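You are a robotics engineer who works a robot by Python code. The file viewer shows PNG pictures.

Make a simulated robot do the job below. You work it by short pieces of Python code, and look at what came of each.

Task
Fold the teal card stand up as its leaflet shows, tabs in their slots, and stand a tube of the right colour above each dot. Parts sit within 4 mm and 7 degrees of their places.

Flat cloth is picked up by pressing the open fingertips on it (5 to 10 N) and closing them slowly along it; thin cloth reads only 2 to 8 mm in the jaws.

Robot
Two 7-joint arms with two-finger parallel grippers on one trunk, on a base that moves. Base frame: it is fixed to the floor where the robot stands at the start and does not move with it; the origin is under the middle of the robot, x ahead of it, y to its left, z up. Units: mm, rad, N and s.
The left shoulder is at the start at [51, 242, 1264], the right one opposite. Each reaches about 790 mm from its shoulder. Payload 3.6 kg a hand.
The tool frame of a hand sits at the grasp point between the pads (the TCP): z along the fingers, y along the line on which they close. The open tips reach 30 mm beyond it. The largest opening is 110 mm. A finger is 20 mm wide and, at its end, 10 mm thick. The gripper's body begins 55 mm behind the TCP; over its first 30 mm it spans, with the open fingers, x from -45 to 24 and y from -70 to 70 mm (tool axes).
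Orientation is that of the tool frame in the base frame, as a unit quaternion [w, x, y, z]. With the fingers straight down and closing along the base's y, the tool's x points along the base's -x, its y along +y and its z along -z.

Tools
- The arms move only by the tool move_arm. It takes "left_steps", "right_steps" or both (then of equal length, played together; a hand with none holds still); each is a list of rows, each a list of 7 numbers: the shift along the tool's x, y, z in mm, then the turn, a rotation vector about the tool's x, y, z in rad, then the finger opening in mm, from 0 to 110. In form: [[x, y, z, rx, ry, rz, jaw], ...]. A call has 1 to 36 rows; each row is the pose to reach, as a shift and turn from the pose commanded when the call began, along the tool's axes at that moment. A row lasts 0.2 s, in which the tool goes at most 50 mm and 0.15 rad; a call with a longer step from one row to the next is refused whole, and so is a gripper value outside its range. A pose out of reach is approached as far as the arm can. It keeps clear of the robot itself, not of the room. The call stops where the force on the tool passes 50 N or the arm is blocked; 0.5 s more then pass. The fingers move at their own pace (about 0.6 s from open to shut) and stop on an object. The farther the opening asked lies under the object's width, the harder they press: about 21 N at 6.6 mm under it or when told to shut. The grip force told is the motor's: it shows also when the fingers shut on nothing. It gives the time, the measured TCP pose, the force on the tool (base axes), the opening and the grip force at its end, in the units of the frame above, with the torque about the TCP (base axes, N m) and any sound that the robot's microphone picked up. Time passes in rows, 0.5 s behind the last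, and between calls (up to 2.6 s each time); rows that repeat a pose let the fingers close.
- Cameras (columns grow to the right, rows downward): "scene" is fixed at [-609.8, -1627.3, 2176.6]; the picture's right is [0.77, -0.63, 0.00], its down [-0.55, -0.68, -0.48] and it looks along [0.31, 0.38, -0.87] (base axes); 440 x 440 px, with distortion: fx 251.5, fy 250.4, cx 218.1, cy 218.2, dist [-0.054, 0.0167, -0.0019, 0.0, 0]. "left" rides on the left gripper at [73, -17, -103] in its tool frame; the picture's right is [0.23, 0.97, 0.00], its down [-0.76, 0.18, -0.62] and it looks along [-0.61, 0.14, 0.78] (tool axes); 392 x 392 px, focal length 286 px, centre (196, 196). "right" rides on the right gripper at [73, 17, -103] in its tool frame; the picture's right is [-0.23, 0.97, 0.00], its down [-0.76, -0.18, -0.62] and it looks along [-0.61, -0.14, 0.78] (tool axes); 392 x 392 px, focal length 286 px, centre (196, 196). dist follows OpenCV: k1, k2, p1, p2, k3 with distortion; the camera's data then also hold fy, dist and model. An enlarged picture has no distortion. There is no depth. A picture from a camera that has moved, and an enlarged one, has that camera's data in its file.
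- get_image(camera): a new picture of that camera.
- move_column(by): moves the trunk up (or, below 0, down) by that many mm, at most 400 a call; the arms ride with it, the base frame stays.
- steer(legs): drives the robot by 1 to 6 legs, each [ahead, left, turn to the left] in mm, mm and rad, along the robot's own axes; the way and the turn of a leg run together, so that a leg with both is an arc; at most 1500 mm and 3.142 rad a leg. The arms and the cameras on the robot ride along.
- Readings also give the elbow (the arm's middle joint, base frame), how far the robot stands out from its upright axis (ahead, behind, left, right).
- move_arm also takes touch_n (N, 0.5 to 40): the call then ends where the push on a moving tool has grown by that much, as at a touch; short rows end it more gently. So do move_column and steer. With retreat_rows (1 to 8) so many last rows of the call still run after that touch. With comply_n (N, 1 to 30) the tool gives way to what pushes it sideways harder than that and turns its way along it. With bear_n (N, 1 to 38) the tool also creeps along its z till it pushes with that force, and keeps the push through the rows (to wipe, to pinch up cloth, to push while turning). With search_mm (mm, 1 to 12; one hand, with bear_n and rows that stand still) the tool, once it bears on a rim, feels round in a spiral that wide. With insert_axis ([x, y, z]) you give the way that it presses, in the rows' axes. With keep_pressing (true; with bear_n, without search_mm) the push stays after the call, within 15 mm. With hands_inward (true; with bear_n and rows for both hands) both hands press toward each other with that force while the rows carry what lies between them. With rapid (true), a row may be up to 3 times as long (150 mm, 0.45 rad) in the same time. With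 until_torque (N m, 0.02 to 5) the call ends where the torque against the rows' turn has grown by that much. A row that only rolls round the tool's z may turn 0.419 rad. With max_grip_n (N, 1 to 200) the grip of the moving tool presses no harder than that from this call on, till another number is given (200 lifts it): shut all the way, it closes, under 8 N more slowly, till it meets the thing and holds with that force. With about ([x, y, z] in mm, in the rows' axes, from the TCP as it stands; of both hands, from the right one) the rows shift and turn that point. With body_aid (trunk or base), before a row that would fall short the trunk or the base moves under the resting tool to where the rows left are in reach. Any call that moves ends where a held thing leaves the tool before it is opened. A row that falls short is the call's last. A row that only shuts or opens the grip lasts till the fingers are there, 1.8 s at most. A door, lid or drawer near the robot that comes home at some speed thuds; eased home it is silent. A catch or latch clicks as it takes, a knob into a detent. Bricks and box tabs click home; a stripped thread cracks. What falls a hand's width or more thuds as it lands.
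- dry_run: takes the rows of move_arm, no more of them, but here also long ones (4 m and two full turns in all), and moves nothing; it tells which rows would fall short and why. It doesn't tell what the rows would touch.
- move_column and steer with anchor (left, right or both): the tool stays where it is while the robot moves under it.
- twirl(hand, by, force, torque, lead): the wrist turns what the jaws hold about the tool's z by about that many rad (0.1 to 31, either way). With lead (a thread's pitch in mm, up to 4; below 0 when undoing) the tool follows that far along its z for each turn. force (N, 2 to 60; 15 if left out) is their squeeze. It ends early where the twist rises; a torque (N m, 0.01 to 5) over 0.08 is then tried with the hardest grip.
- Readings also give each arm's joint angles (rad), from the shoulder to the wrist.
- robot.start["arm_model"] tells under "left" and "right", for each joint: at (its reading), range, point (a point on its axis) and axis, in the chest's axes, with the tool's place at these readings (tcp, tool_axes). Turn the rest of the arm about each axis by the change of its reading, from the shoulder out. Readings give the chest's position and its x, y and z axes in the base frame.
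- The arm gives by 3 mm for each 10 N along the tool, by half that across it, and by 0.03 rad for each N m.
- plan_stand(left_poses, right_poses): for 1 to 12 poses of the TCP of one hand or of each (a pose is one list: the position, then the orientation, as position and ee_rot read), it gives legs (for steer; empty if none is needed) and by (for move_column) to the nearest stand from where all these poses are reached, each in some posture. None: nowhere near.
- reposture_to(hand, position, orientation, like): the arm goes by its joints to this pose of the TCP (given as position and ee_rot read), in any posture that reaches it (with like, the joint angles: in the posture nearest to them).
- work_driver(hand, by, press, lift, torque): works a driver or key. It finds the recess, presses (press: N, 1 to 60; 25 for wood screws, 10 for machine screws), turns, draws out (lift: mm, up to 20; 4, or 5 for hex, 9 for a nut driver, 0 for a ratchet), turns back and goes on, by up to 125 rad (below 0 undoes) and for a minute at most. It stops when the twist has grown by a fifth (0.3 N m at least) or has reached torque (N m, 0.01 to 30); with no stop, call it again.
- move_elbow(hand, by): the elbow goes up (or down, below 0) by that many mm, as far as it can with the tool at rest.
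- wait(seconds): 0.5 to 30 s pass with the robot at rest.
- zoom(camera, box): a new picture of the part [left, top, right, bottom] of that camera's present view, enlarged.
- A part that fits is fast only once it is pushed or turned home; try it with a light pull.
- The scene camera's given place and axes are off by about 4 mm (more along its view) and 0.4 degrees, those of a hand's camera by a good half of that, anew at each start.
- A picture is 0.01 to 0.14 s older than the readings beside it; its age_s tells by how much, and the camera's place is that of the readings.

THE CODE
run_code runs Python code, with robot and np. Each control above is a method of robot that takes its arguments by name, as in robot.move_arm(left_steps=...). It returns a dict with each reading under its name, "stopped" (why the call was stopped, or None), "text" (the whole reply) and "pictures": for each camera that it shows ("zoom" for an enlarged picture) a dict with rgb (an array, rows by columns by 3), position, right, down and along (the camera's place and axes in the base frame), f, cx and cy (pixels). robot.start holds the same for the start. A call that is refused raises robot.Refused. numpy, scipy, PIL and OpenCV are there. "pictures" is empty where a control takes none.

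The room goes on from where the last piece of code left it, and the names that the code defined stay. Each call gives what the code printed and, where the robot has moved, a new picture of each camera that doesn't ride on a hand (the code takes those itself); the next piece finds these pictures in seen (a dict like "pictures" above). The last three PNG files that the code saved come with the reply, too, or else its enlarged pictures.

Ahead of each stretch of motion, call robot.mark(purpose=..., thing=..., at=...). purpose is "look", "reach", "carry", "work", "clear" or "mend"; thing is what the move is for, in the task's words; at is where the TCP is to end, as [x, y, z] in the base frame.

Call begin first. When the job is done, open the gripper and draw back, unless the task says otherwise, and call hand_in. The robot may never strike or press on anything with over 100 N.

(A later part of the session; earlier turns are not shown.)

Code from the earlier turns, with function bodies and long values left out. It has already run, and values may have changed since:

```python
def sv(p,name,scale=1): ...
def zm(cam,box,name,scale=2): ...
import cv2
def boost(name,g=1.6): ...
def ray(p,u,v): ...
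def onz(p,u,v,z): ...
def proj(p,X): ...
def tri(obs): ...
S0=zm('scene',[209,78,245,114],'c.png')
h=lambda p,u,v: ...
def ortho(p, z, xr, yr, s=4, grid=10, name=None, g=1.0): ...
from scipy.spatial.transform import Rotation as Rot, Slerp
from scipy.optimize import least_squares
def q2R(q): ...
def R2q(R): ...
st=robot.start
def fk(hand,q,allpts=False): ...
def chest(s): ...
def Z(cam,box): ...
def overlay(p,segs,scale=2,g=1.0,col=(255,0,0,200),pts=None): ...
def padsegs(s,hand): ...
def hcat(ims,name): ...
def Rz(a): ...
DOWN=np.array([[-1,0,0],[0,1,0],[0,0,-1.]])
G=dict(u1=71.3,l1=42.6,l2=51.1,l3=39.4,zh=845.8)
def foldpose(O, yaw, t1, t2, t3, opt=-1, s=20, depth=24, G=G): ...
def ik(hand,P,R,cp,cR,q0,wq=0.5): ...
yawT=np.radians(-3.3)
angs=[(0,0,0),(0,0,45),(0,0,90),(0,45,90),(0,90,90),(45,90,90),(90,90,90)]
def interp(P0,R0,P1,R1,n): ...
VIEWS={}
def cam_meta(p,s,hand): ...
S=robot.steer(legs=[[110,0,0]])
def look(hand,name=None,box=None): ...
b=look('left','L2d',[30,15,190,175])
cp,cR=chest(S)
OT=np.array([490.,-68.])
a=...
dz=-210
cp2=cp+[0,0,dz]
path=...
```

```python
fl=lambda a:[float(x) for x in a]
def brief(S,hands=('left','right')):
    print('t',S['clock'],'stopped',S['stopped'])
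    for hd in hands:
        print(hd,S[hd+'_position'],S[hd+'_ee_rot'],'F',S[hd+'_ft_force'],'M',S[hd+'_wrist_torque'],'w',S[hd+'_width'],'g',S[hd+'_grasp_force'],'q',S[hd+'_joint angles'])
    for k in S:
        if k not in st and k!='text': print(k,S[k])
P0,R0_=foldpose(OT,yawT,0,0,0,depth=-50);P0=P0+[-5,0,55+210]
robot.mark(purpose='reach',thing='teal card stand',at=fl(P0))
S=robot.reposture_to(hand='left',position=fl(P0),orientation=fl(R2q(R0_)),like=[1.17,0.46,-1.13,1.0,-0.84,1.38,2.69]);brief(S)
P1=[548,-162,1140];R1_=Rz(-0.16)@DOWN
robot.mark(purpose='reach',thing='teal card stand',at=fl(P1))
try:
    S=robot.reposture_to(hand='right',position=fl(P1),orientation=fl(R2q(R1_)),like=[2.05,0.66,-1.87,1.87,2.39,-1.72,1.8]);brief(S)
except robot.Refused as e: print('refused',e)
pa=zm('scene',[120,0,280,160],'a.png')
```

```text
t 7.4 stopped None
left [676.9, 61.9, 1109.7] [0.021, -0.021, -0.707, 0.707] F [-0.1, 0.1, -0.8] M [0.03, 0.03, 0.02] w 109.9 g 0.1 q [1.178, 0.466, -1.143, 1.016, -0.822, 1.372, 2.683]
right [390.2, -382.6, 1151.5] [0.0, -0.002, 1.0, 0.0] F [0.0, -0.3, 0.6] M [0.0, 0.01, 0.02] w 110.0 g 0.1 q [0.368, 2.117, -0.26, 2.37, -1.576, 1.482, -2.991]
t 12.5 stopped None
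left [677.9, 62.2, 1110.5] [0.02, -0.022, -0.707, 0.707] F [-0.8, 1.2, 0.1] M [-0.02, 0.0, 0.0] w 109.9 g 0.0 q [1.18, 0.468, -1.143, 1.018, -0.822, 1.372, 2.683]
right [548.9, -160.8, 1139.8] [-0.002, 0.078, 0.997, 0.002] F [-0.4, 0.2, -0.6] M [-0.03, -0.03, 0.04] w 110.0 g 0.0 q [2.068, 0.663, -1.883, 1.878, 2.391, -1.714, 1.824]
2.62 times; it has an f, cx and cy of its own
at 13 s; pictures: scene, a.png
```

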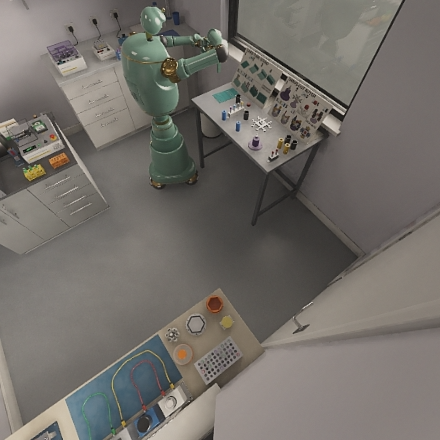

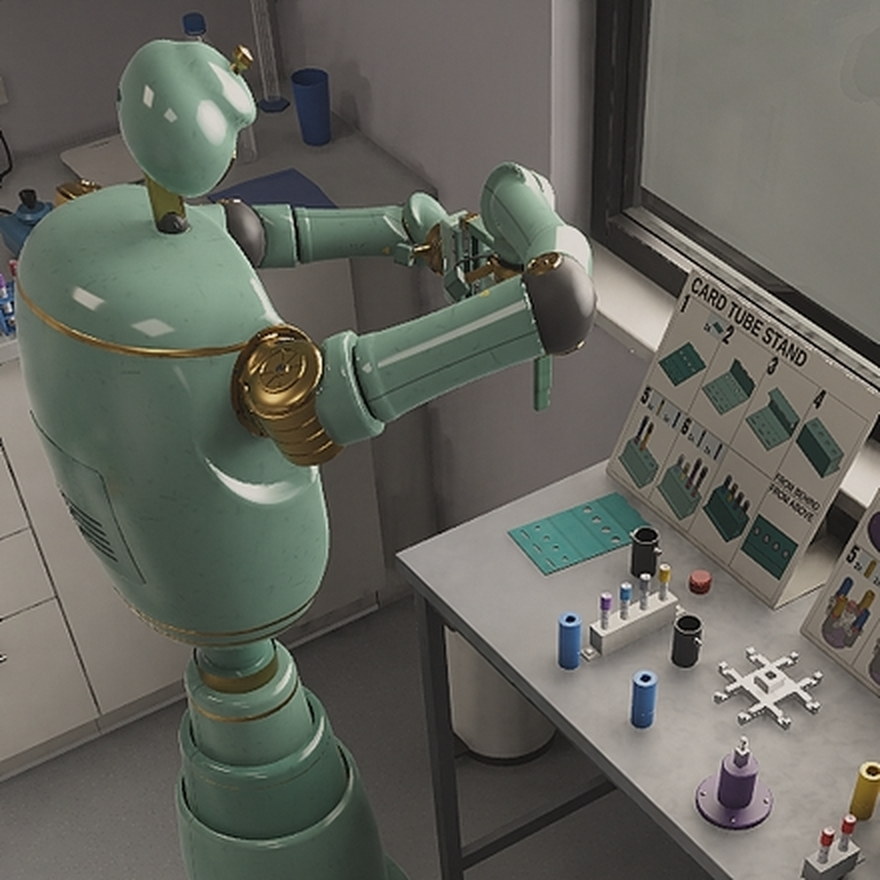

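```python
a=look('right','R3f');b=look('right','R3a',[100,0,280,180]);hcat([overlay(a,[]),overlay(b,[])],'a.png')
look('right','R3b',[110,0,230,120]);look('right','R3c',[130,60,250,180])
robot.mark(purpose='reach',thing='teal card stand',at=[548,-162,930])
S=robot.move_column(by=-210);brief(S);print(S['chest position'],S['chest axes'])
a=look('right','R4f');b=look('left','L4f');hcat([overlay(a,[]),overlay(b,[])],'b.png')
```

```text
t 15.7 stopped None
left [677.5, 63.8, 900.3] [-0.019, 0.021, 0.708, -0.706] F [0.6, 0.5, -0.5] M [0.0, -0.01, -0.01] w 109.9 g 0.1 q [1.337, 0.703, -1.246, 1.487, -0.625, 1.054, 2.777]
right [549.6, -162.8, 929.6] [-0.002, 0.081, 0.997, -0.002] F [0.7, 1.2, -0.5] M [0.02, 0.0, -0.02] w 110.0 g 0.1 q [2.384, 0.738, -1.923, 2.161, 2.4, -1.651, 1.981]
[211.8, 0.4, 1057.3] [[0.9576, 0.0016, -0.2881], [-0.0017, 1.0, 0.0], [0.2881, 0.0005, 0.9576]]
at 16 s; pictures: scene, a.png, b.png
```

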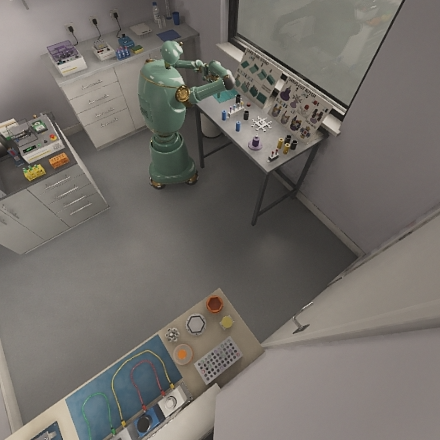

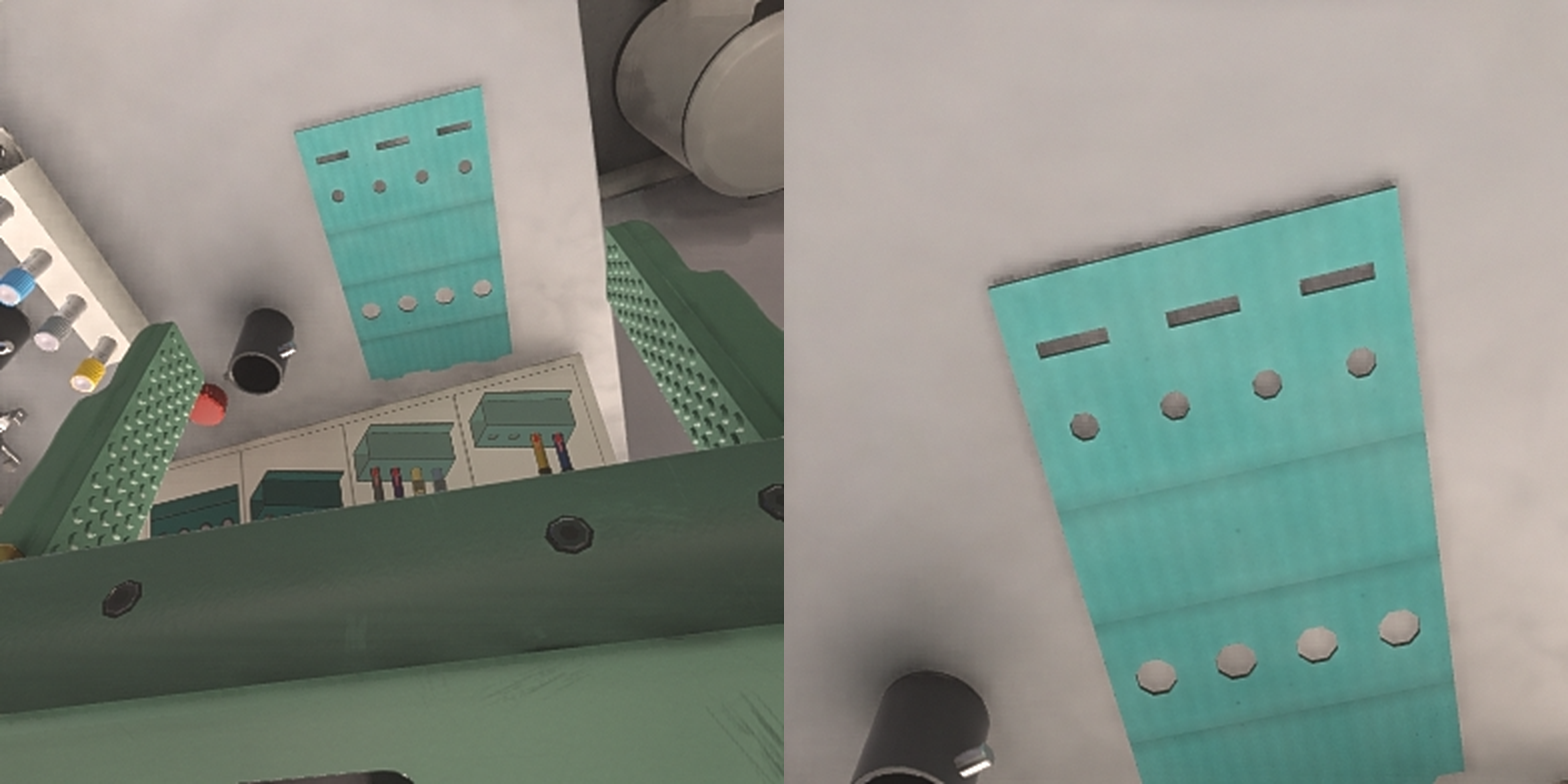

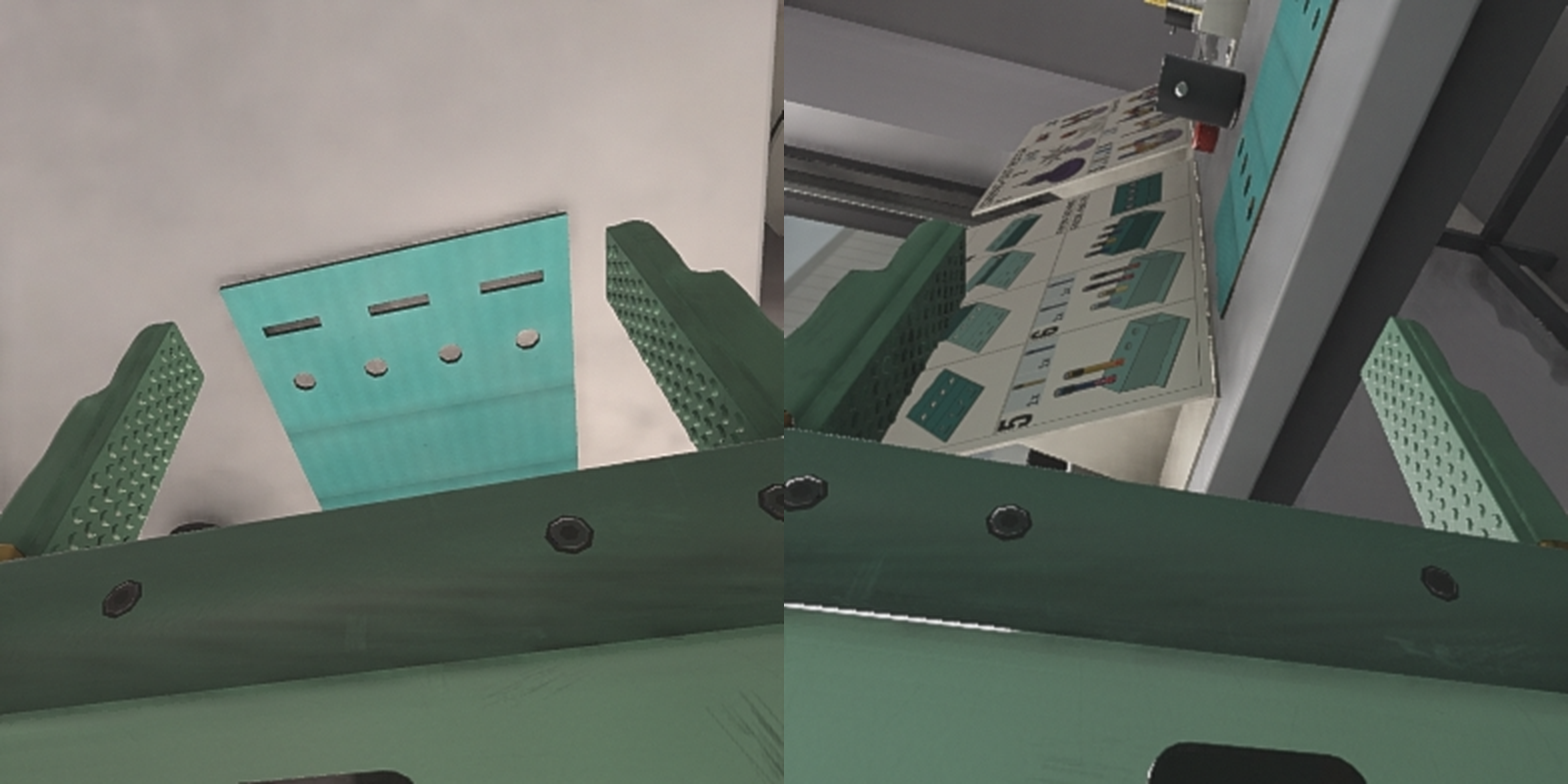

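```python
look('right','R4a',[100,85,300,285]);look('right','R4b',[105,115,205,215]);look('right','R4c',[195,95,295,195])
look('left','L4a',[180,0,290,110]);look('left','L4b',[180,70,290,180])
VIEWS['S0']=dict(S0);VIEWS['S0']['hand']='scene'
def tealness(rgb):
    a=np.asarray(rgb).astype(np.float32); return ((a[...,1]+a[...,2])/2-a[...,0])
def cardpt(c,u,w,dz=0): return Rz(c[2])@np.array([u,w,0.])+np.array([c[0],c[1],c[3]+dz])
FEAT={}
for i,w in enumerate((40.4,0,-40.4)):FEAT['s%d'%i]=(19.7,w,4.5,14)
for i,w in enumerate((44,14.7,-14.7,-44)):FEAT['a%d'%i]=(45.3,w,7.5,7.5);FEAT['b%d'%i]=(138.3,w,10.5,10.5)
def detect(p,c,names=None):
    out={};T=tealness(p['rgb']);H=T.shape[0]
    for n,(u,w,du,dw) in FEAT.items():
        if names and n not in names: continue
        ok=True
        for it in range(4):
            e=3 if it<2 else 0
            U,W=np.meshgrid(np.arange(-du-e,du+e+.01,.15)+u,np.arange(-dw-e,dw+e+.01,.15)+w,indexing='ij')
            X=np.stack([U,W,0*U],-1)@Rz(c[2]).T+np.array([c[0],c[1],c[3]])
            uv=proj(p,X).astype(np.float32)
            if it>=2 and (uv.min()<1 or uv.max()>H-1): ok=False;break
            im=cv2.remap(T,uv[...,0]-.5,uv[...,1]-.5,cv2.INTER_LINEAR,borderMode=cv2.BORDER_REPLICATE)
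            bd=np.r_[im[0],im[-1],im[:,0],im[:,-1]];hi=np.median(bd);lo=np.percentile(im,5)
            m=im<(hi+lo)/2
            if hi-lo<25 or m.sum()==0: ok=False;break
            u,w=U[m].mean(),W[m].mean()
        if ok and bd.min()>hi-0.35*(hi-lo): out[n]=(proj(p,cardpt(c,u,w)),m.sum()*.15**2,u,w)
    return out
c0=np.array([558,-164.5,np.radians(-9.2),847])
OBS={}
for n in ['L0','R0','L2a','L2b','R2b','R3a','R3b','R3c','R4a','R4b','R4c','S0']:
    OBS[n]=detect(VIEWS[n],c0+([7,1,0,0] if n=='S0' else 0))
    print(n,{k:(round(v[1]),round(v[2],1),round(v[3],1)) for k,v in OBS[n].items()})
hcat([overlay(VIEWS['L4a'],[],g=1.6),overlay(VIEWS['L4b'],[],g=1.6)],'a.png')
hcat([overlay(VIEWS['R4b'],[]),overlay(VIEWS['R4c'],[])],'b.png')
```

```text
L0 {'s0': (95, np.float64(20.6), np.float64(40.4)), 'a0': (61, np.float64(45.9), np.float64(43.9)), 'b0': (163, np.float64(139.1), np.float64(43.6)), 'b1': (162, np.float64(139.0), np.float64(14.3))}
R0 {'a3': (61, np.float64(48.0), np.float64(-44.1))}
L2a {'s0': (102, np.float64(19.8), np.float64(39.4)), 's1': (101, np.float64(19.7), np.float64(-1.1)), 's2': (102, np.float64(19.5), np.float64(-41.6)), 'a0': (63, np.float64(45.1), np.float64(42.9)), 'a1': (62, np.float64(45.0), np.float64(13.5)), 'a2': (63, np.float64(44.9), np.float64(-15.8)), 'a3': (63, np.float64(44.7), np.float64(-45.2))}
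L2b {'b0': (164, np.float64(138.3), np.float64(42.5)), 'b3': (163, np.float64(137.9), np.float64(-45.6))}
R2b {'b3': (164, np.float64(142.3), np.float64(-44.7))}
R3a {'s0': (101, np.float64(20.0), np.float64(34.4)), 's1': (99, np.float64(19.9), np.float64(-6.4)), 's2': (99, np.float64(19.8), np.float64(-47.0)), 'a0': (61, np.float64(45.5), np.float64(37.9)), 'b0': (159, np.float64(139.2), np.float64(37.6)), 'a1': (61, np.float64(45.4), np.float64(8.4)), 'b1': (161, np.float64(139.1), np.float64(8.0)), 'a2': (62, np.float64(45.3), np.float64(-21.2)), 'b2': (161, np.float64(139.2), np.float64(-21.5)), 'a3': (60, np.float64(45.3), np.float64(-50.7)), 'b3': (162, np.float64(139.1), np.float64(-51.0))}
R3b {'s1': (102, np.float64(19.9), np.float64(-6.3)), 's2': (102, np.float64(19.8), np.float64(-47.1)), 'a1': (62, np.float64(45.4), np.float64(8.4)), 'a2': (63, np.float64(45.3), np.float64(-21.1)), 'a3': (62, np.float64(45.3), np.float64(-50.7))}
R3c {'s1': (102, np.float64(19.9), np.float64(-6.3)), 's2': (103, np.float64(19.8), np.float64(-47.1)), 'a0': (63, np.float64(45.5), np.float64(37.9)), 'b0': (163, np.float64(139.3), np.float64(37.6)), 'a1': (63, np.float64(45.4), np.float64(8.4)), 'b1': (163, np.float64(139.1), np.float64(8.1)), 'a2': (63, np.float64(45.4), np.float64(-21.2)), 'b2': (163, np.float64(139.2), np.float64(-21.5)), 'a3': (63, np.float64(45.3), np.float64(-50.7)), 'b3': (164, np.float64(139.1), np.float64(-51.1))}
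R4a {'s0': (105, np.float64(22.3), np.float64(36.2)), 's1': (105, np.float64(22.4), np.float64(-5.2)), 's2': (105, np.float64(22.5), np.float64(-46.7)), 'a0': (65, np.float64(48.2), np.float64(39.9)), 'a1': (65, np.float64(48.3), np.float64(9.8)), 'a2': (65, np.float64(48.3), np.float64(-20.3)), 'a3': (65, np.float64(48.4), np.float64(-50.5))}
R4b {'s2': (112, np.float64(22.6), np.float64(-46.8)), 'a2': (68, np.float64(48.4), np.float64(-20.3)), 'a3': (68, np.float64(48.5), np.float64(-50.4))}
R4c {'s0': (112, np.float64(22.4), np.float64(36.3)), 'a0': (68, np.float64(48.3), np.float64(39.9)), 'a1': (67, np.float64(48.4), np.float64(9.9))}
S0 {'s0': (102, np.float64(21.3), np.float64(40.6)), 's1': (100, np.float64(21.0), np.float64(0.4)), 's2': (101, np.float64(20.7), np.float64(-39.6)), 'a0': (61, np.float64(46.4), np.float64(44.2)), 'b0': (163, np.float64(139.4), np.float64(43.7)), 'a1': (61, np.float64(46.3), np.float64(15.1)), 'b1': (164, np.float64(139.0), np.float64(14.5)), 'a2': (62, np.float64(46.1), np.float64(-14.2)), 'b2': (160, np.float64(138.9), np.float64(-14.6)), 'a3': (61, np.float64(45.8), np.float64(-43.4)), 'b3': (161, np.float64(138.7), np.float64(-43.9))}
at 16 s; pictures: a.png, b.png
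```

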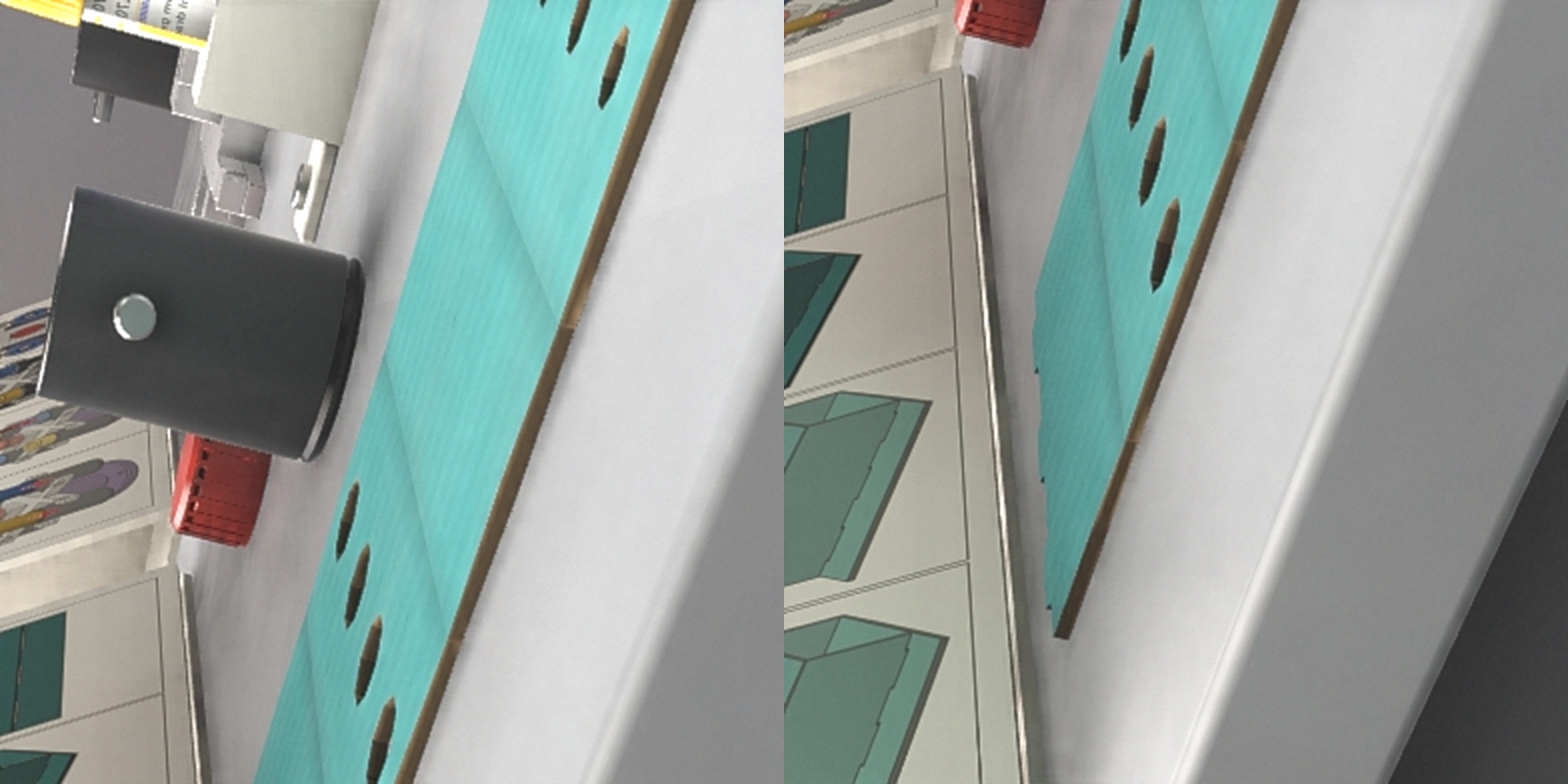

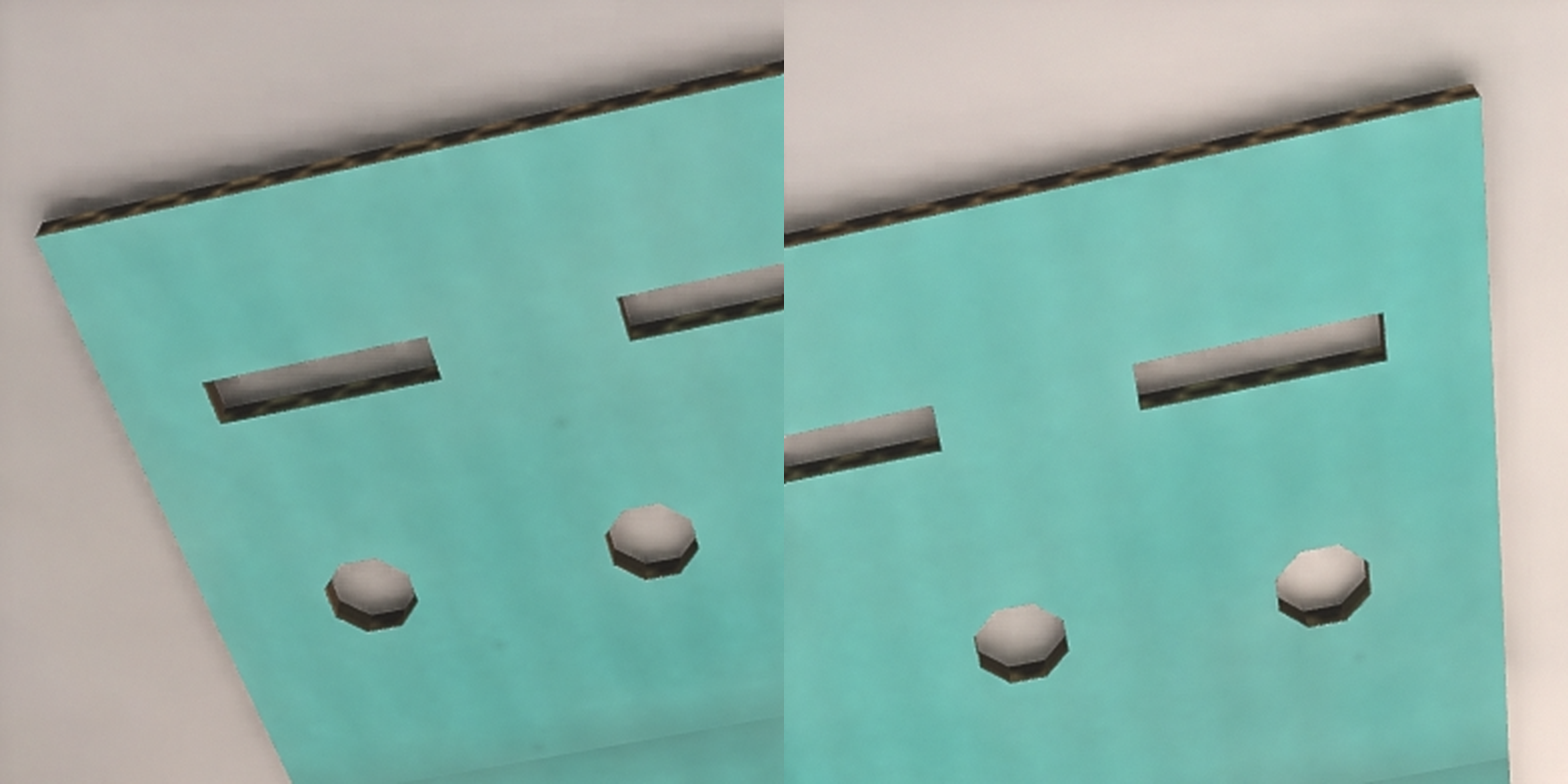

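```python
def camfix(p,m,g=None):
    # m: mount offset (tool axes: 3 shift, 3 rot); g: pose offset (base axes about TCP)
    q=dict(p);A=np.stack([p['right'],p['down'],p['along']],1).astype(float);o=np.array(p['position'],float)
    R=p.get('R',np.eye(3));o=o+R@m[:3];A=Rot.from_rotvec(R@m[3:6]).as_matrix()@A
    if g is not None:
        Rg=Rot.from_rotvec(g[3:6]).as_matrix();o=p['T']+g[:3]+Rg@(o-p['T']);A=Rg@A
    q['position']=o;q['right'],q['down'],q['along']=A.T;return q
FING=[('FL1',-1,1,528,121),('FL1',-1,-1,529,349),('FL2',1,1,219,88),('FL2',1,-1,121,273),('FR1',-1,1,567,101),('FR1',-1,-1,668,284),('FR2',1,1,201,122),('FR2',1,-1,201,353)]
OBS['L4a']={'a0':(np.array([614,68])/2,),'b0':(np.array([383,738])/2,),'b1':(np.array([368,661])/2,),'b2':(np.array([357,586])/2,),'b3':(np.array([348,521])/2,)}
OBS['L4b']={'b0':(np.array([1166-784,245])/2,),'b1':(np.array([1152-784,162])/2,),'b2':(np.array([1141-784,88])/2,)}
GR={'L0':'L0','L2a':'L2','L2b':'L2','R0':'R0','R2b':'R2','R3a':'R3','R3c':'R3','R4a':'R4','R4b':'R4','R4c':'R4','L4a':'L4','L4b':'L4','S0':None}
gs=['L0','L2','R0','R2','R3','R4','L4']
def featpos(n,d):
    i=int(n[1]);return (19.7,(1-i)*d[0]) if n[0]=='s' else ((d[2] if n[0]=='a' else d[3]),(1.5-i)*d[1])
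def unpack(x):
    return x[:4],x[4:8],dict(left=x[8:14],right=x[14:20],scene=x[20:26]),x[26:29],{g:x[29+6*i:35+6*i] for i,g in enumerate(gs)}
def res(x):
    c,d,M,fg,GG=unpack(x);r=[]
    for n,g in GR.items():
        p=camfix(VIEWS[n],M[VIEWS[n]['hand']],GG[g] if g else None)
        for k,v in OBS[n].items(): r+=list((proj(p,cardpt(c,*featpos(k,d)))-v[0])/(1.0 if n[:2]=='L4' else 0.4))
    for n,sy,sx,u,v in FING:
        p=camfix(VIEWS[n],M[VIEWS[n]['hand']]);r+=list((proj(p,p['T']+p['R']@np.array([sx*fg[0],sy*(p['w']/2+fg[1]),fg[2]]))-np.array([u,v])/2)/1.5)
    r+=list((fg-[9.7,0,30])/[0.5,0.4,0.8])
    for k in M: r+=list(M[k]/([4]*3+[.007]*3 if k=='scene' else [2]*3+[.004]*3))
    sg=np.array([1.5]*3+[.004]*3)
    for g in gs: r+=list(GG[g]/sg)
    for a,b,f in (('L0','L2',.4),('R0','R2',.4),('R3','R4',.7)): r+=list((GG[a]-GG[b])/(sg*f))
    return np.array(r)
x0=np.r_[c0,40.4,29.4,45.3,138.3,np.zeros(18),9.7,0,30,np.zeros(42)]
sol=least_squares(res,x0,x_scale='jac');c1,d1,MOUNT,fg,GG=unpack(sol.x)
np.set_printoptions(precision=4)
print(sol.cost,len(sol.fun),c1,d1,MOUNT,fg,GG,sep='\n')
np.set_printoptions(precision=2)
def cardview(p,c,ur,wr,s=5,grid=10,dz=0,g=1.0):
    q=dict(p);Rm=Rz(c[2]).T
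    q['position']=Rm@(np.array(p['position'])-[c[0],c[1],c[3]])
    for k in('right','down','along'):q[k]=Rm@np.array(p[k])
    return ortho(q,dz,ur,wr,s=s,grid=grid,g=g)
hcat([cardview(camfix(VIEWS['R3c'],MOUNT['right'],GG['R3']),c1,(-10,215),(-70,70)),cardview(camfix(VIEWS['L2d'],MOUNT['left'],GG['L2']),c1,(-10,215),(-70,70))],'a.png')
```

```text
17.504301760099874
233
[ 555.2657 -166.4378   -0.1654  851.9104]
[ 39.9958  29.0255  44.6949 136.8608]
{'left': array([ 1.8991, -2.6603,  0.5484, -0.0006, -0.0004,  0.0017]), 'right': array([ 0.2158,  2.3886,  2.0398, -0.0019,  0.0003,  0.0006]), 'scene': array([ 0.7302,  0.631 , -0.3409,  0.0005,  0.0018,  0.0024])}
[ 9.6286  0.3726 28.9983]
{'L0': array([ 0.5138, -0.243 ,  0.1856, -0.0009, -0.0012,  0.0006]), 'L2': array([ 0.3956,  0.092 ,  0.1246, -0.0001, -0.001 ,  0.0014]), 'R0': array([ 0.161 , -0.5864, -0.0062, -0.0011, -0.0005, -0.0017]), 'R2': array([-0.3425, -0.3517, -0.3945, -0.0011,  0.0014, -0.0006]), 'R3': array([-0.6133, -0.0919,  0.0876,  0.002 , -0.0008, -0.0009]), 'R4': array([-1.2703, -0.6219,  0.3262,  0.0021, -0.0006, -0.0029]), 'L4': array([ 1.0531,  1.7142, -0.2752,  0.002 ,  0.0001, -0.    ])}
at 16 s; pictures: a.png
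```

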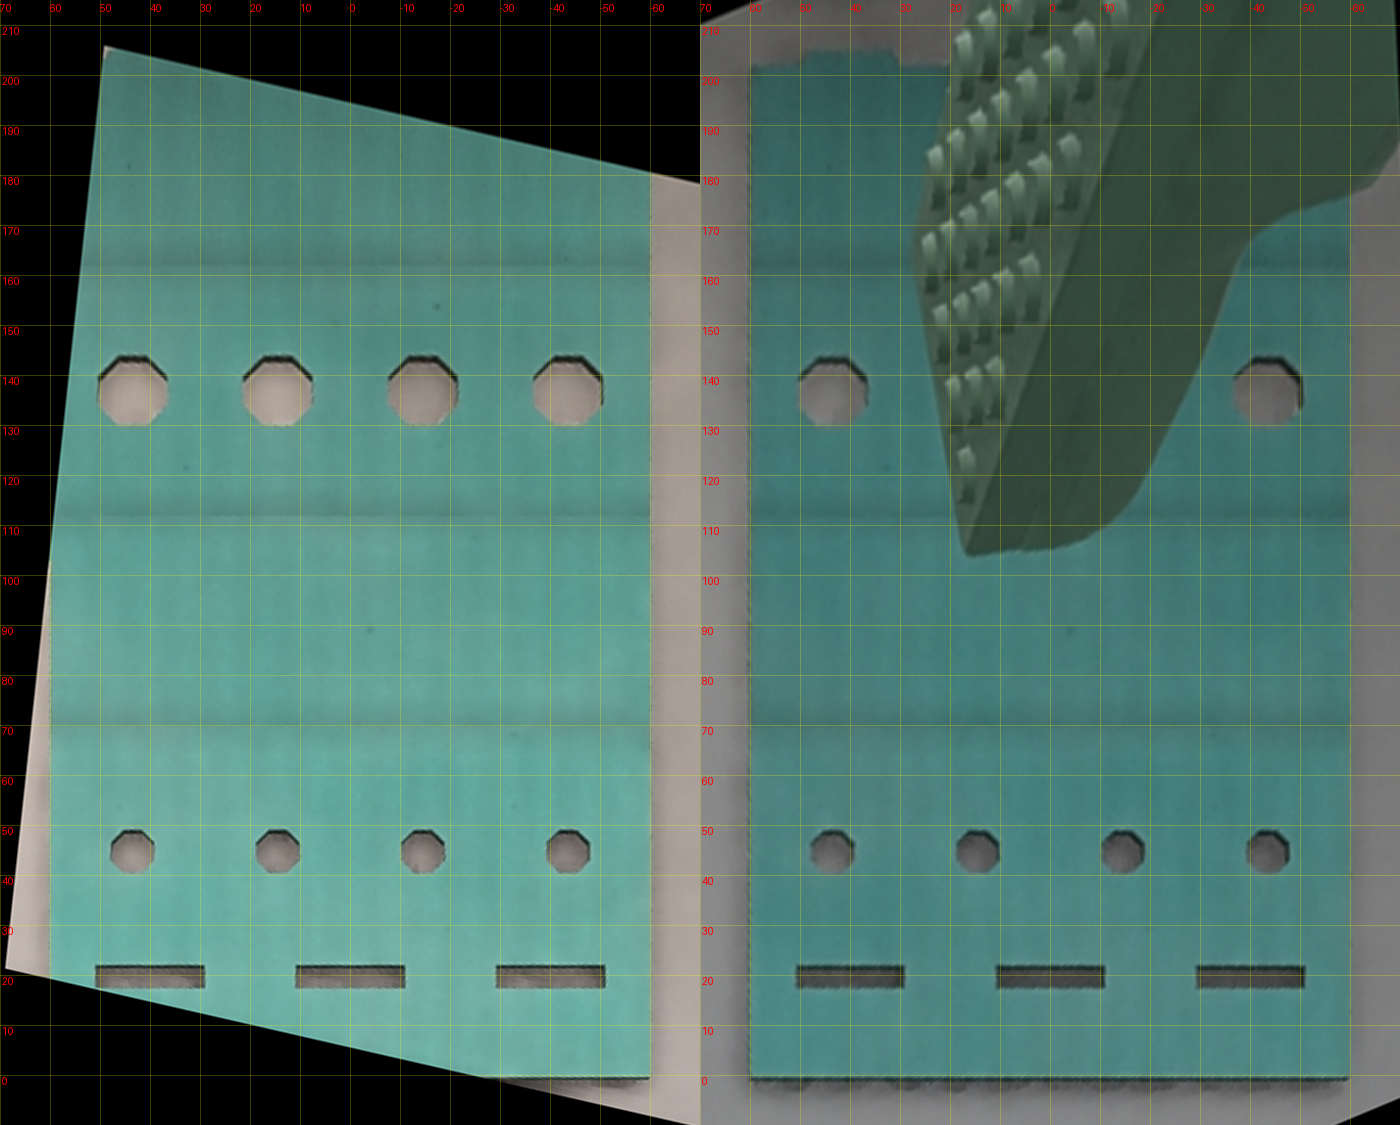

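```python
G.update(u1=70,l1=42,l2=50,l3=40,zh=851)
for i in range(3):FEAT['s%d'%i]=(20,(1-i)*40,4.5,14)
for i in range(4):FEAT['a%d'%i]=(45,(1.5-i)*29,7.5,7.5);FEAT['b%d'%i]=(137,(1.5-i)*29,10.5,10.5)
CARD0=c1.copy();CARD0[:2]=cardpt(c1,-0.3,0)[:2]
def C(p,g=None):
    if isinstance(p,str):p=VIEWS[p]
    return camfix(p,MOUNT[p.get('hand','scene')],g)
E=[onz(C('Lf',GG['L0']),u/2,v/2,849) for u,v in [(387,50),(330,280),(281,468)]]+[onz(C('L2f',GG['L2']),u/2,v/2,849) for u,v in [(389,2),(331,235),(273,468)]]+[onz(C('R3f',GG['R3']),u/2,v/2,849) for u,v in [(578,2),(602,200),(629,458)]]+[onz(C('R4f',GG['R4']),u/2,v/2,849) for u,v in [(778,2),(760,300)]]
E=np.array(E);print(E);EDGE=np.polyfit(E[:,0],E[:,1],1);print(EDGE,np.degrees(EDGE[0]))
print('leaflet corner',onz(C('R3f',GG['R3']),580/2,353/2,852))
def pose(hand,s=None):
    s=s or S;return np.array(s[hand+'_position'],float),q2R(s[hand+'_ee_rot'])
def rows_of(base,poses,jaws):
    P0,R0=base;jaws=np.broadcast_to(jaws,(len(poses),))
    return [fl(R0.T@(P-P0))+fl(Rot.from_matrix(R0.T@R).as_rotvec())+[float(j)] for (P,R),j in zip(poses,jaws)]
def ease(n): t=np.linspace(0,1,n+1)[1:];return t*t*(3-2*t)
def line(A,B,n):
    rv=Rot.from_matrix(A[1].T@B[1]).as_rotvec()
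    return [(A[0]+(B[0]-A[0])*t,A[1]@Rot.from_rotvec(rv*t).as_matrix()) for t in ease(n)]
def pnp(views,c,names=None,fixz=None):
    ob=[(p,detect(p,c,names)) for p in views]
    def f(x):
        r=[(proj(p,cardpt(x,*FEAT[k][:2]))-v[0])*1000/p['f'] for p,o in ob for k,v in o.items()]
        return np.r_[np.concatenate(r),(x[3]-(fixz or c[3]))*(20 if fixz else .01)]
    s=least_squares(f,c,x_scale='jac');print([list(o) for p,o in ob],'rms',round(np.sqrt(np.mean(s.fun**2)),2),'pose',s.x[[0,1,3]],'yaw',round(np.degrees(s.x[2]),2));return s.x
cR4=pnp([C('R4a')],CARD0);print(CARD0)
```

```text
[[395.87 -35.5  849.  ]
 [572.94 -44.86 849.  ]
 [812.66 -60.1  849.  ]
 [478.04 -39.61 849.  ]
 [641.3  -49.91 849.  ]
 [923.25 -67.68 849.  ]
 [545.17 -43.82 849.  ]
 [664.94 -50.25 849.  ]
 [928.   -68.26 849.  ]
 [530.34 -43.49 849.  ]
 [624.12 -49.35 849.  ]]
[ -0.06 -10.18] -3.5494165268328928
leaflet corner [784.93 -88.99 852.  ]
[['s0', 's1', 's2', 'a0', 'a1', 'a2', 'a3']] rms 0.15 pose [ 556.14 -165.99  851.51] yaw -9.21
[ 554.97 -166.39   -0.17  851.91]
at 16 s; pictures: none, as the robot has not moved
```

```python
yawT=np.radians(-3.55);OT=np.array([540,-75.7]);CT=np.array([OT[0],OT[1],yawT,852])
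def foldpose(O,yaw,t1,t2,t3,s=20,depth=22,zh=851,n=0):
    a1,a2,a3=np.radians([t1,t1+t2,t1+t2+t3])
    u=70+42*np.cos(a1)+50*np.cos(a2)+s*np.cos(a3)-n*np.sin(a3)
    z=zh+42*np.sin(a1)+50*np.sin(a2)+s*np.sin(a3)+n*np.cos(a3)
    P=Rz(yaw)@np.array([u,60-depth+30,0])+np.array([O[0],O[1],z])
    X=-np.array([np.cos(a3),0,np.sin(a3)]);Zt=np.array([0,-1.,0]);Y=np.cross(Zt,X)
    return P,Rz(yaw)@np.stack([X,Y,Zt],1)
HOLD=(2,-18)
B=(cardpt(cR4,*HOLD,32.5),Rz(cR4[2])@DOWN)
PL,RL=foldpose(OT,yawT,0,0,0,depth=-35);PL=PL+[0,0,12]
n=7
robot.mark(purpose='reach',thing='teal card stand',at=fl(cardpt(cR4,*HOLD,30)))
S=robot.move_arm(right_steps=rows_of(pose('right'),line(pose('right'),B,n),52),left_steps=rows_of(pose('left'),line(pose('left'),(PL,RL),n),30));brief(S)
S=robot.move_arm(right_steps=[[0,0,0,0,0,0,52]]*5,bear_n=8,keep_pressing=True);brief(S);print(S['text'][-400:])
a=look('right','R5f');b=look('left','L5f');hcat([overlay(a,[]),overlay(b,[])],'a.png')
```

```text
t 17.5 stopped None
left [728.6, 35.8, 861.5] [0.024, -0.022, -0.706, 0.707] F [-0.5, -0.1, 0.6] M [-0.03, -0.03, 0.03] w 30.0 g 0.1 q [1.363, 0.469, -1.276, 1.086, -0.67, 1.246, 2.615]
right [554.1, -183.3, 885.3] [0.003, 0.081, 0.997, 0.0] F [-0.1, -0.4, -0.4] M [0.0, 0.01, 0.01] w 51.8 g 0.1 q [2.279, 0.808, -1.965, 2.192, 2.225, -1.597, 1.946]
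left joints allow a turn about the tool's z of [5.76, -1.047]
right joints allow a turn about the tool's z of [1.396, -5.76]
t 18.6 stopped None
left [728.4, 36.0, 861.3] [0.024, -0.022, -0.706, 0.707] F [-0.1, 0.9, 0.2] M [0.01, -0.02, -0.02] w 30.0 g 0.0 q [1.363, 0.469, -1.276, 1.086, -0.67, 1.244, 2.615]
right [553.5, -182.8, 882.0] [0.004, 0.081, 0.997, 0.0] F [2.1, 0.3, 7.8] M [-0.05, -0.03, 0.03] w 51.8 g 0.1 q [2.274, 0.806, -1.965, 2.194, 2.215, -1.593, 1.95]
left_mean force [-0.16, 0.19, -0.15]
right_mean force [1.21, -0.49, 6.63]
right_still pressing with 8
right joints allow a turn about the tool's z of [1.396, -5.76]
0.806, -1.965, 2.194, 2.215, -1.593, 1.95]
right_elbow: [450.1, -447.4, 1134.4]
right joints allow a turn about the tool's z of: [1.396, -5.76]
trunk travel left (down, up): [-169.0, 594.0]
robot x, y, heading: [107.3, -2.5, 0.005]
stands out: [690.0, 286.0, 432.0, 519.0]
chest position: [211.9, 0.5, 1057.2]
chest axes: [[0.9576, 0.0016, -0.2882], [-0.0017, 1.0, -0.0001], [0.2882, 0.0006, 0.9576]]
at 19 s; pictures: scene, a.png
```

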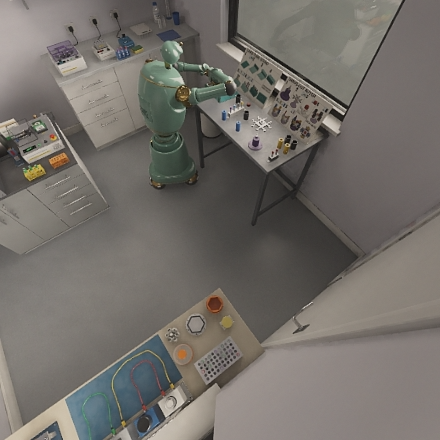

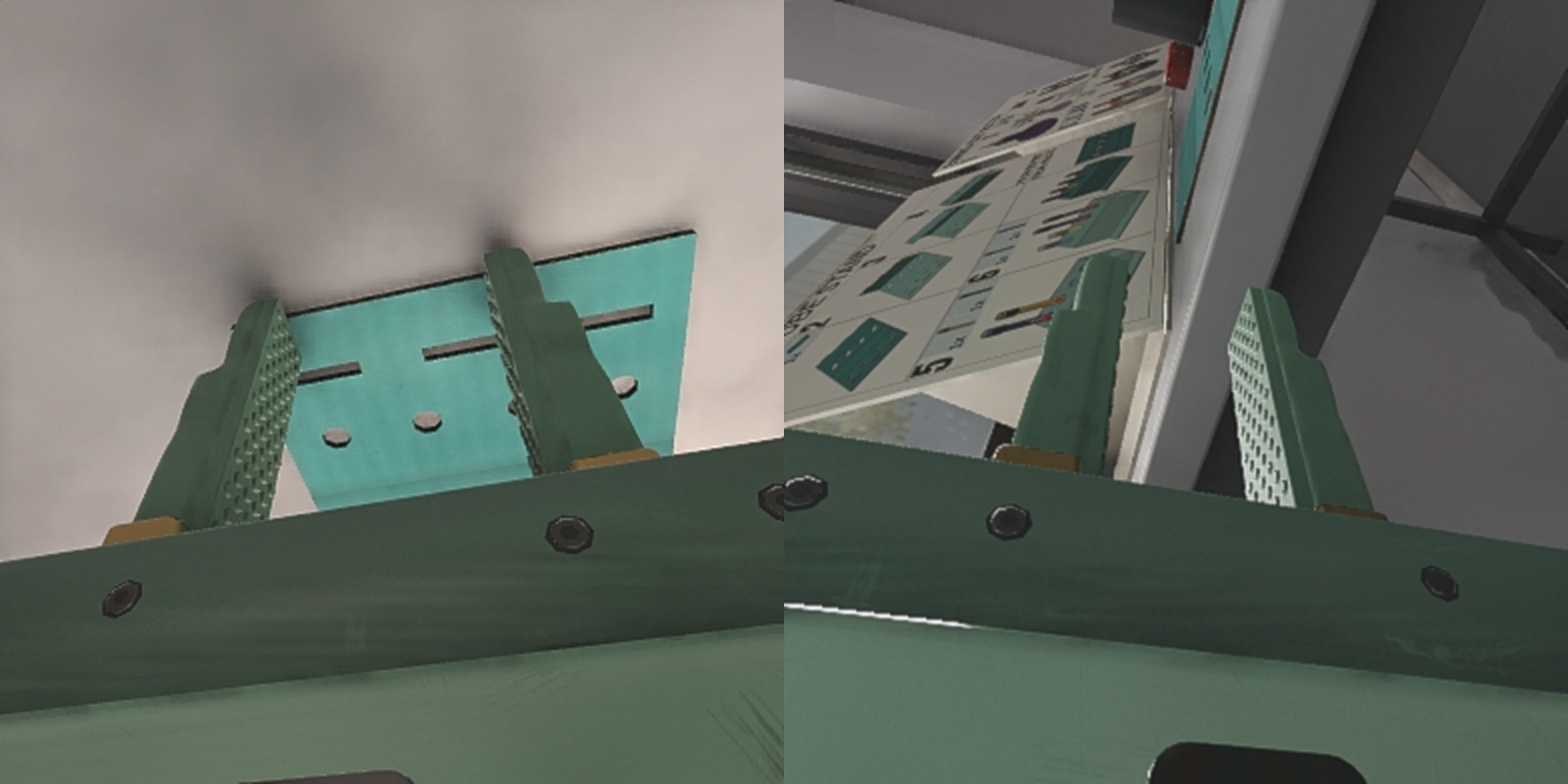

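```python
v=look('right','R5a',[135,100,355,320]);cR5=pnp([C(v)],cR4,names=['a2','a3'],fixz=852)
Pr,Rr=pose('right');rel=Rz(cR5[2]).T@(Pr-cardpt(cR5,0,0));print('rel',rel)
dy=yawT-np.radians(-9.35)
Pt=cardpt(CT,*rel);Pt[2]=Pr[2];Rt=Rz(dy)@Rr
mid=(Pr+(Pt-Pr)*0.3,Rz(dy*0.3)@Rr)
robot.mark(purpose='carry',thing='teal card stand',at=fl(Pt))
S=robot.move_arm(right_steps=rows_of((Pr,Rr),line((Pr,Rr),mid,5),52),bear_n=8,keep_pressing=True);brief(S,['right'])
a=look('right','R6f');b=look('left','L6f');hcat([overlay(a,[]),overlay(b,[])],'a.png')
def guess():
    P,R=pose('right');yw=np.arctan2(-R[1,0],-R[0,0]);o=P-Rz(yw)@rel;return np.array([o[0],o[1],yw,852])
v=look('right','R6a',[135,100,355,320]);print(guess());cR6=pnp([C(v)],guess(),names=['a2','a3'],fixz=852)
```

```text
[['a2', 'a3']] rms 0.28 pose [ 554.95 -164.66  852.  ] yaw -9.42
rel [  1.53 -18.13  30.  ]
t 20.0 stopped None
right [550.1, -156.7, 882.2] [0.003, 0.064, 0.998, 0.0] F [-0.3, -2.7, 7.3] M [-0.03, -0.03, -0.08] w 51.2 g 0.1 q [2.265, 0.721, -1.948, 2.185, 2.22, -1.573, 1.977]
right_still pressing with 8
right joints allow a turn about the tool's z of [1.396, -5.76]
[ 550.89 -138.52   -0.13  852.  ]
[['a2']] rms 0.0 pose [ 552.76 -144.84  852.  ] yaw -14.19
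at 20 s; pictures: scene, a.png
```

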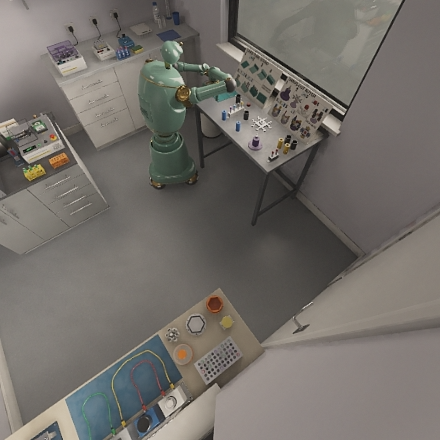

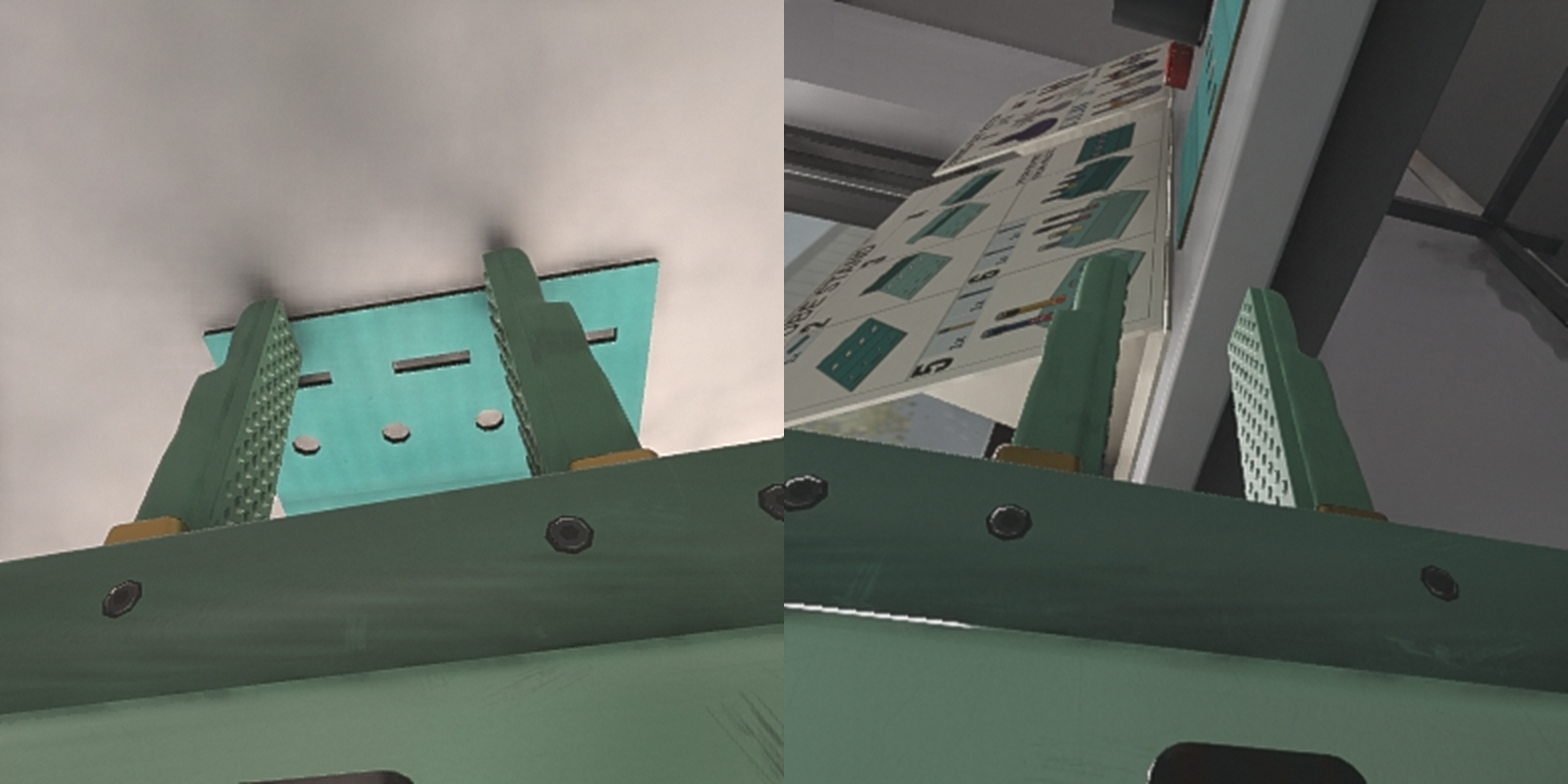

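```python
g=np.array([552,-146.5,np.radians(-12.5),852]);cR6=pnp([C('R6a')],g,names=['a1','a2','a3','s1'],fixz=852);cR6=pnp([C('R6a')],cR6,names=['a1','a2','a3','s1'],fixz=852)
def cardsegs(c,t=(0,0,0),side=1):
    a=np.radians(np.cumsum([0]+list(t)));Ls=[70,42,50,40];p=np.array([0,-1.]);segs=[]
    for i in range(4):
        d=np.array([np.cos(a[i]),np.sin(a[i])]);nn=np.array([-d[1],d[0]])*(side if np.isscalar(side) else side[i])
        f=lambda s,w:cardpt(c,(p+nn+d*s)[0],w,(p+nn+d*s)[1])
        segs.append([f(0,60),f(Ls[i],60),f(Ls[i],-60),f(0,-60),f(0,60)])
        for w in (-40,0,40):
            if i==0: segs.append([f(17.7,w-11),f(17.7,w+11),f(22.3,w+11),f(22.3,w-11),f(17.7,w-11)])
            if i==3: segs.append([f(40,w-10),f(43,w-8.5),f(43,w+8.5),f(40,w+10)])
        for w in (-43.5,-14.5,14.5,43.5):
            if i in(0,2):
                r_=4.7 if i==0 else 7.5;s0=45 if i==0 else 25
                segs.append([f(s0+r_*np.cos(k),w+r_*np.sin(k)) for k in np.radians(np.arange(22.5,400,45))])
        p=p+d*Ls[i]
    return segs
sc=look('scene','S6',[195,70,255,130])
hcat([overlay(C('R6f'),cardsegs(cR6)),overlay(C(sc),cardsegs(cR6))],'a.png')
print(cardpt(cR6,55,-60),cardpt(cR6,150,-60))
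print('cup',tri([h(C('R3f',GG['R3']),256,373),h(C('R2f',GG['R2']),1331-784,447)]))
```

```text
[['s1', 'a2']] rms 0.28 pose [ 551.17 -147.84  852.  ] yaw -10.08
[['s1', 'a2']] rms 0.27 pose [ 551.18 -147.84  852.  ] yaw -10.1
[ 594.81 -216.55  852.  ] [ 688.34 -233.2   852.  ]
cup (array([ 668.42, -314.33,  908.77]), [0.17111602179044658, 0.1711160217904659])
at 20 s; pictures: a.png
```

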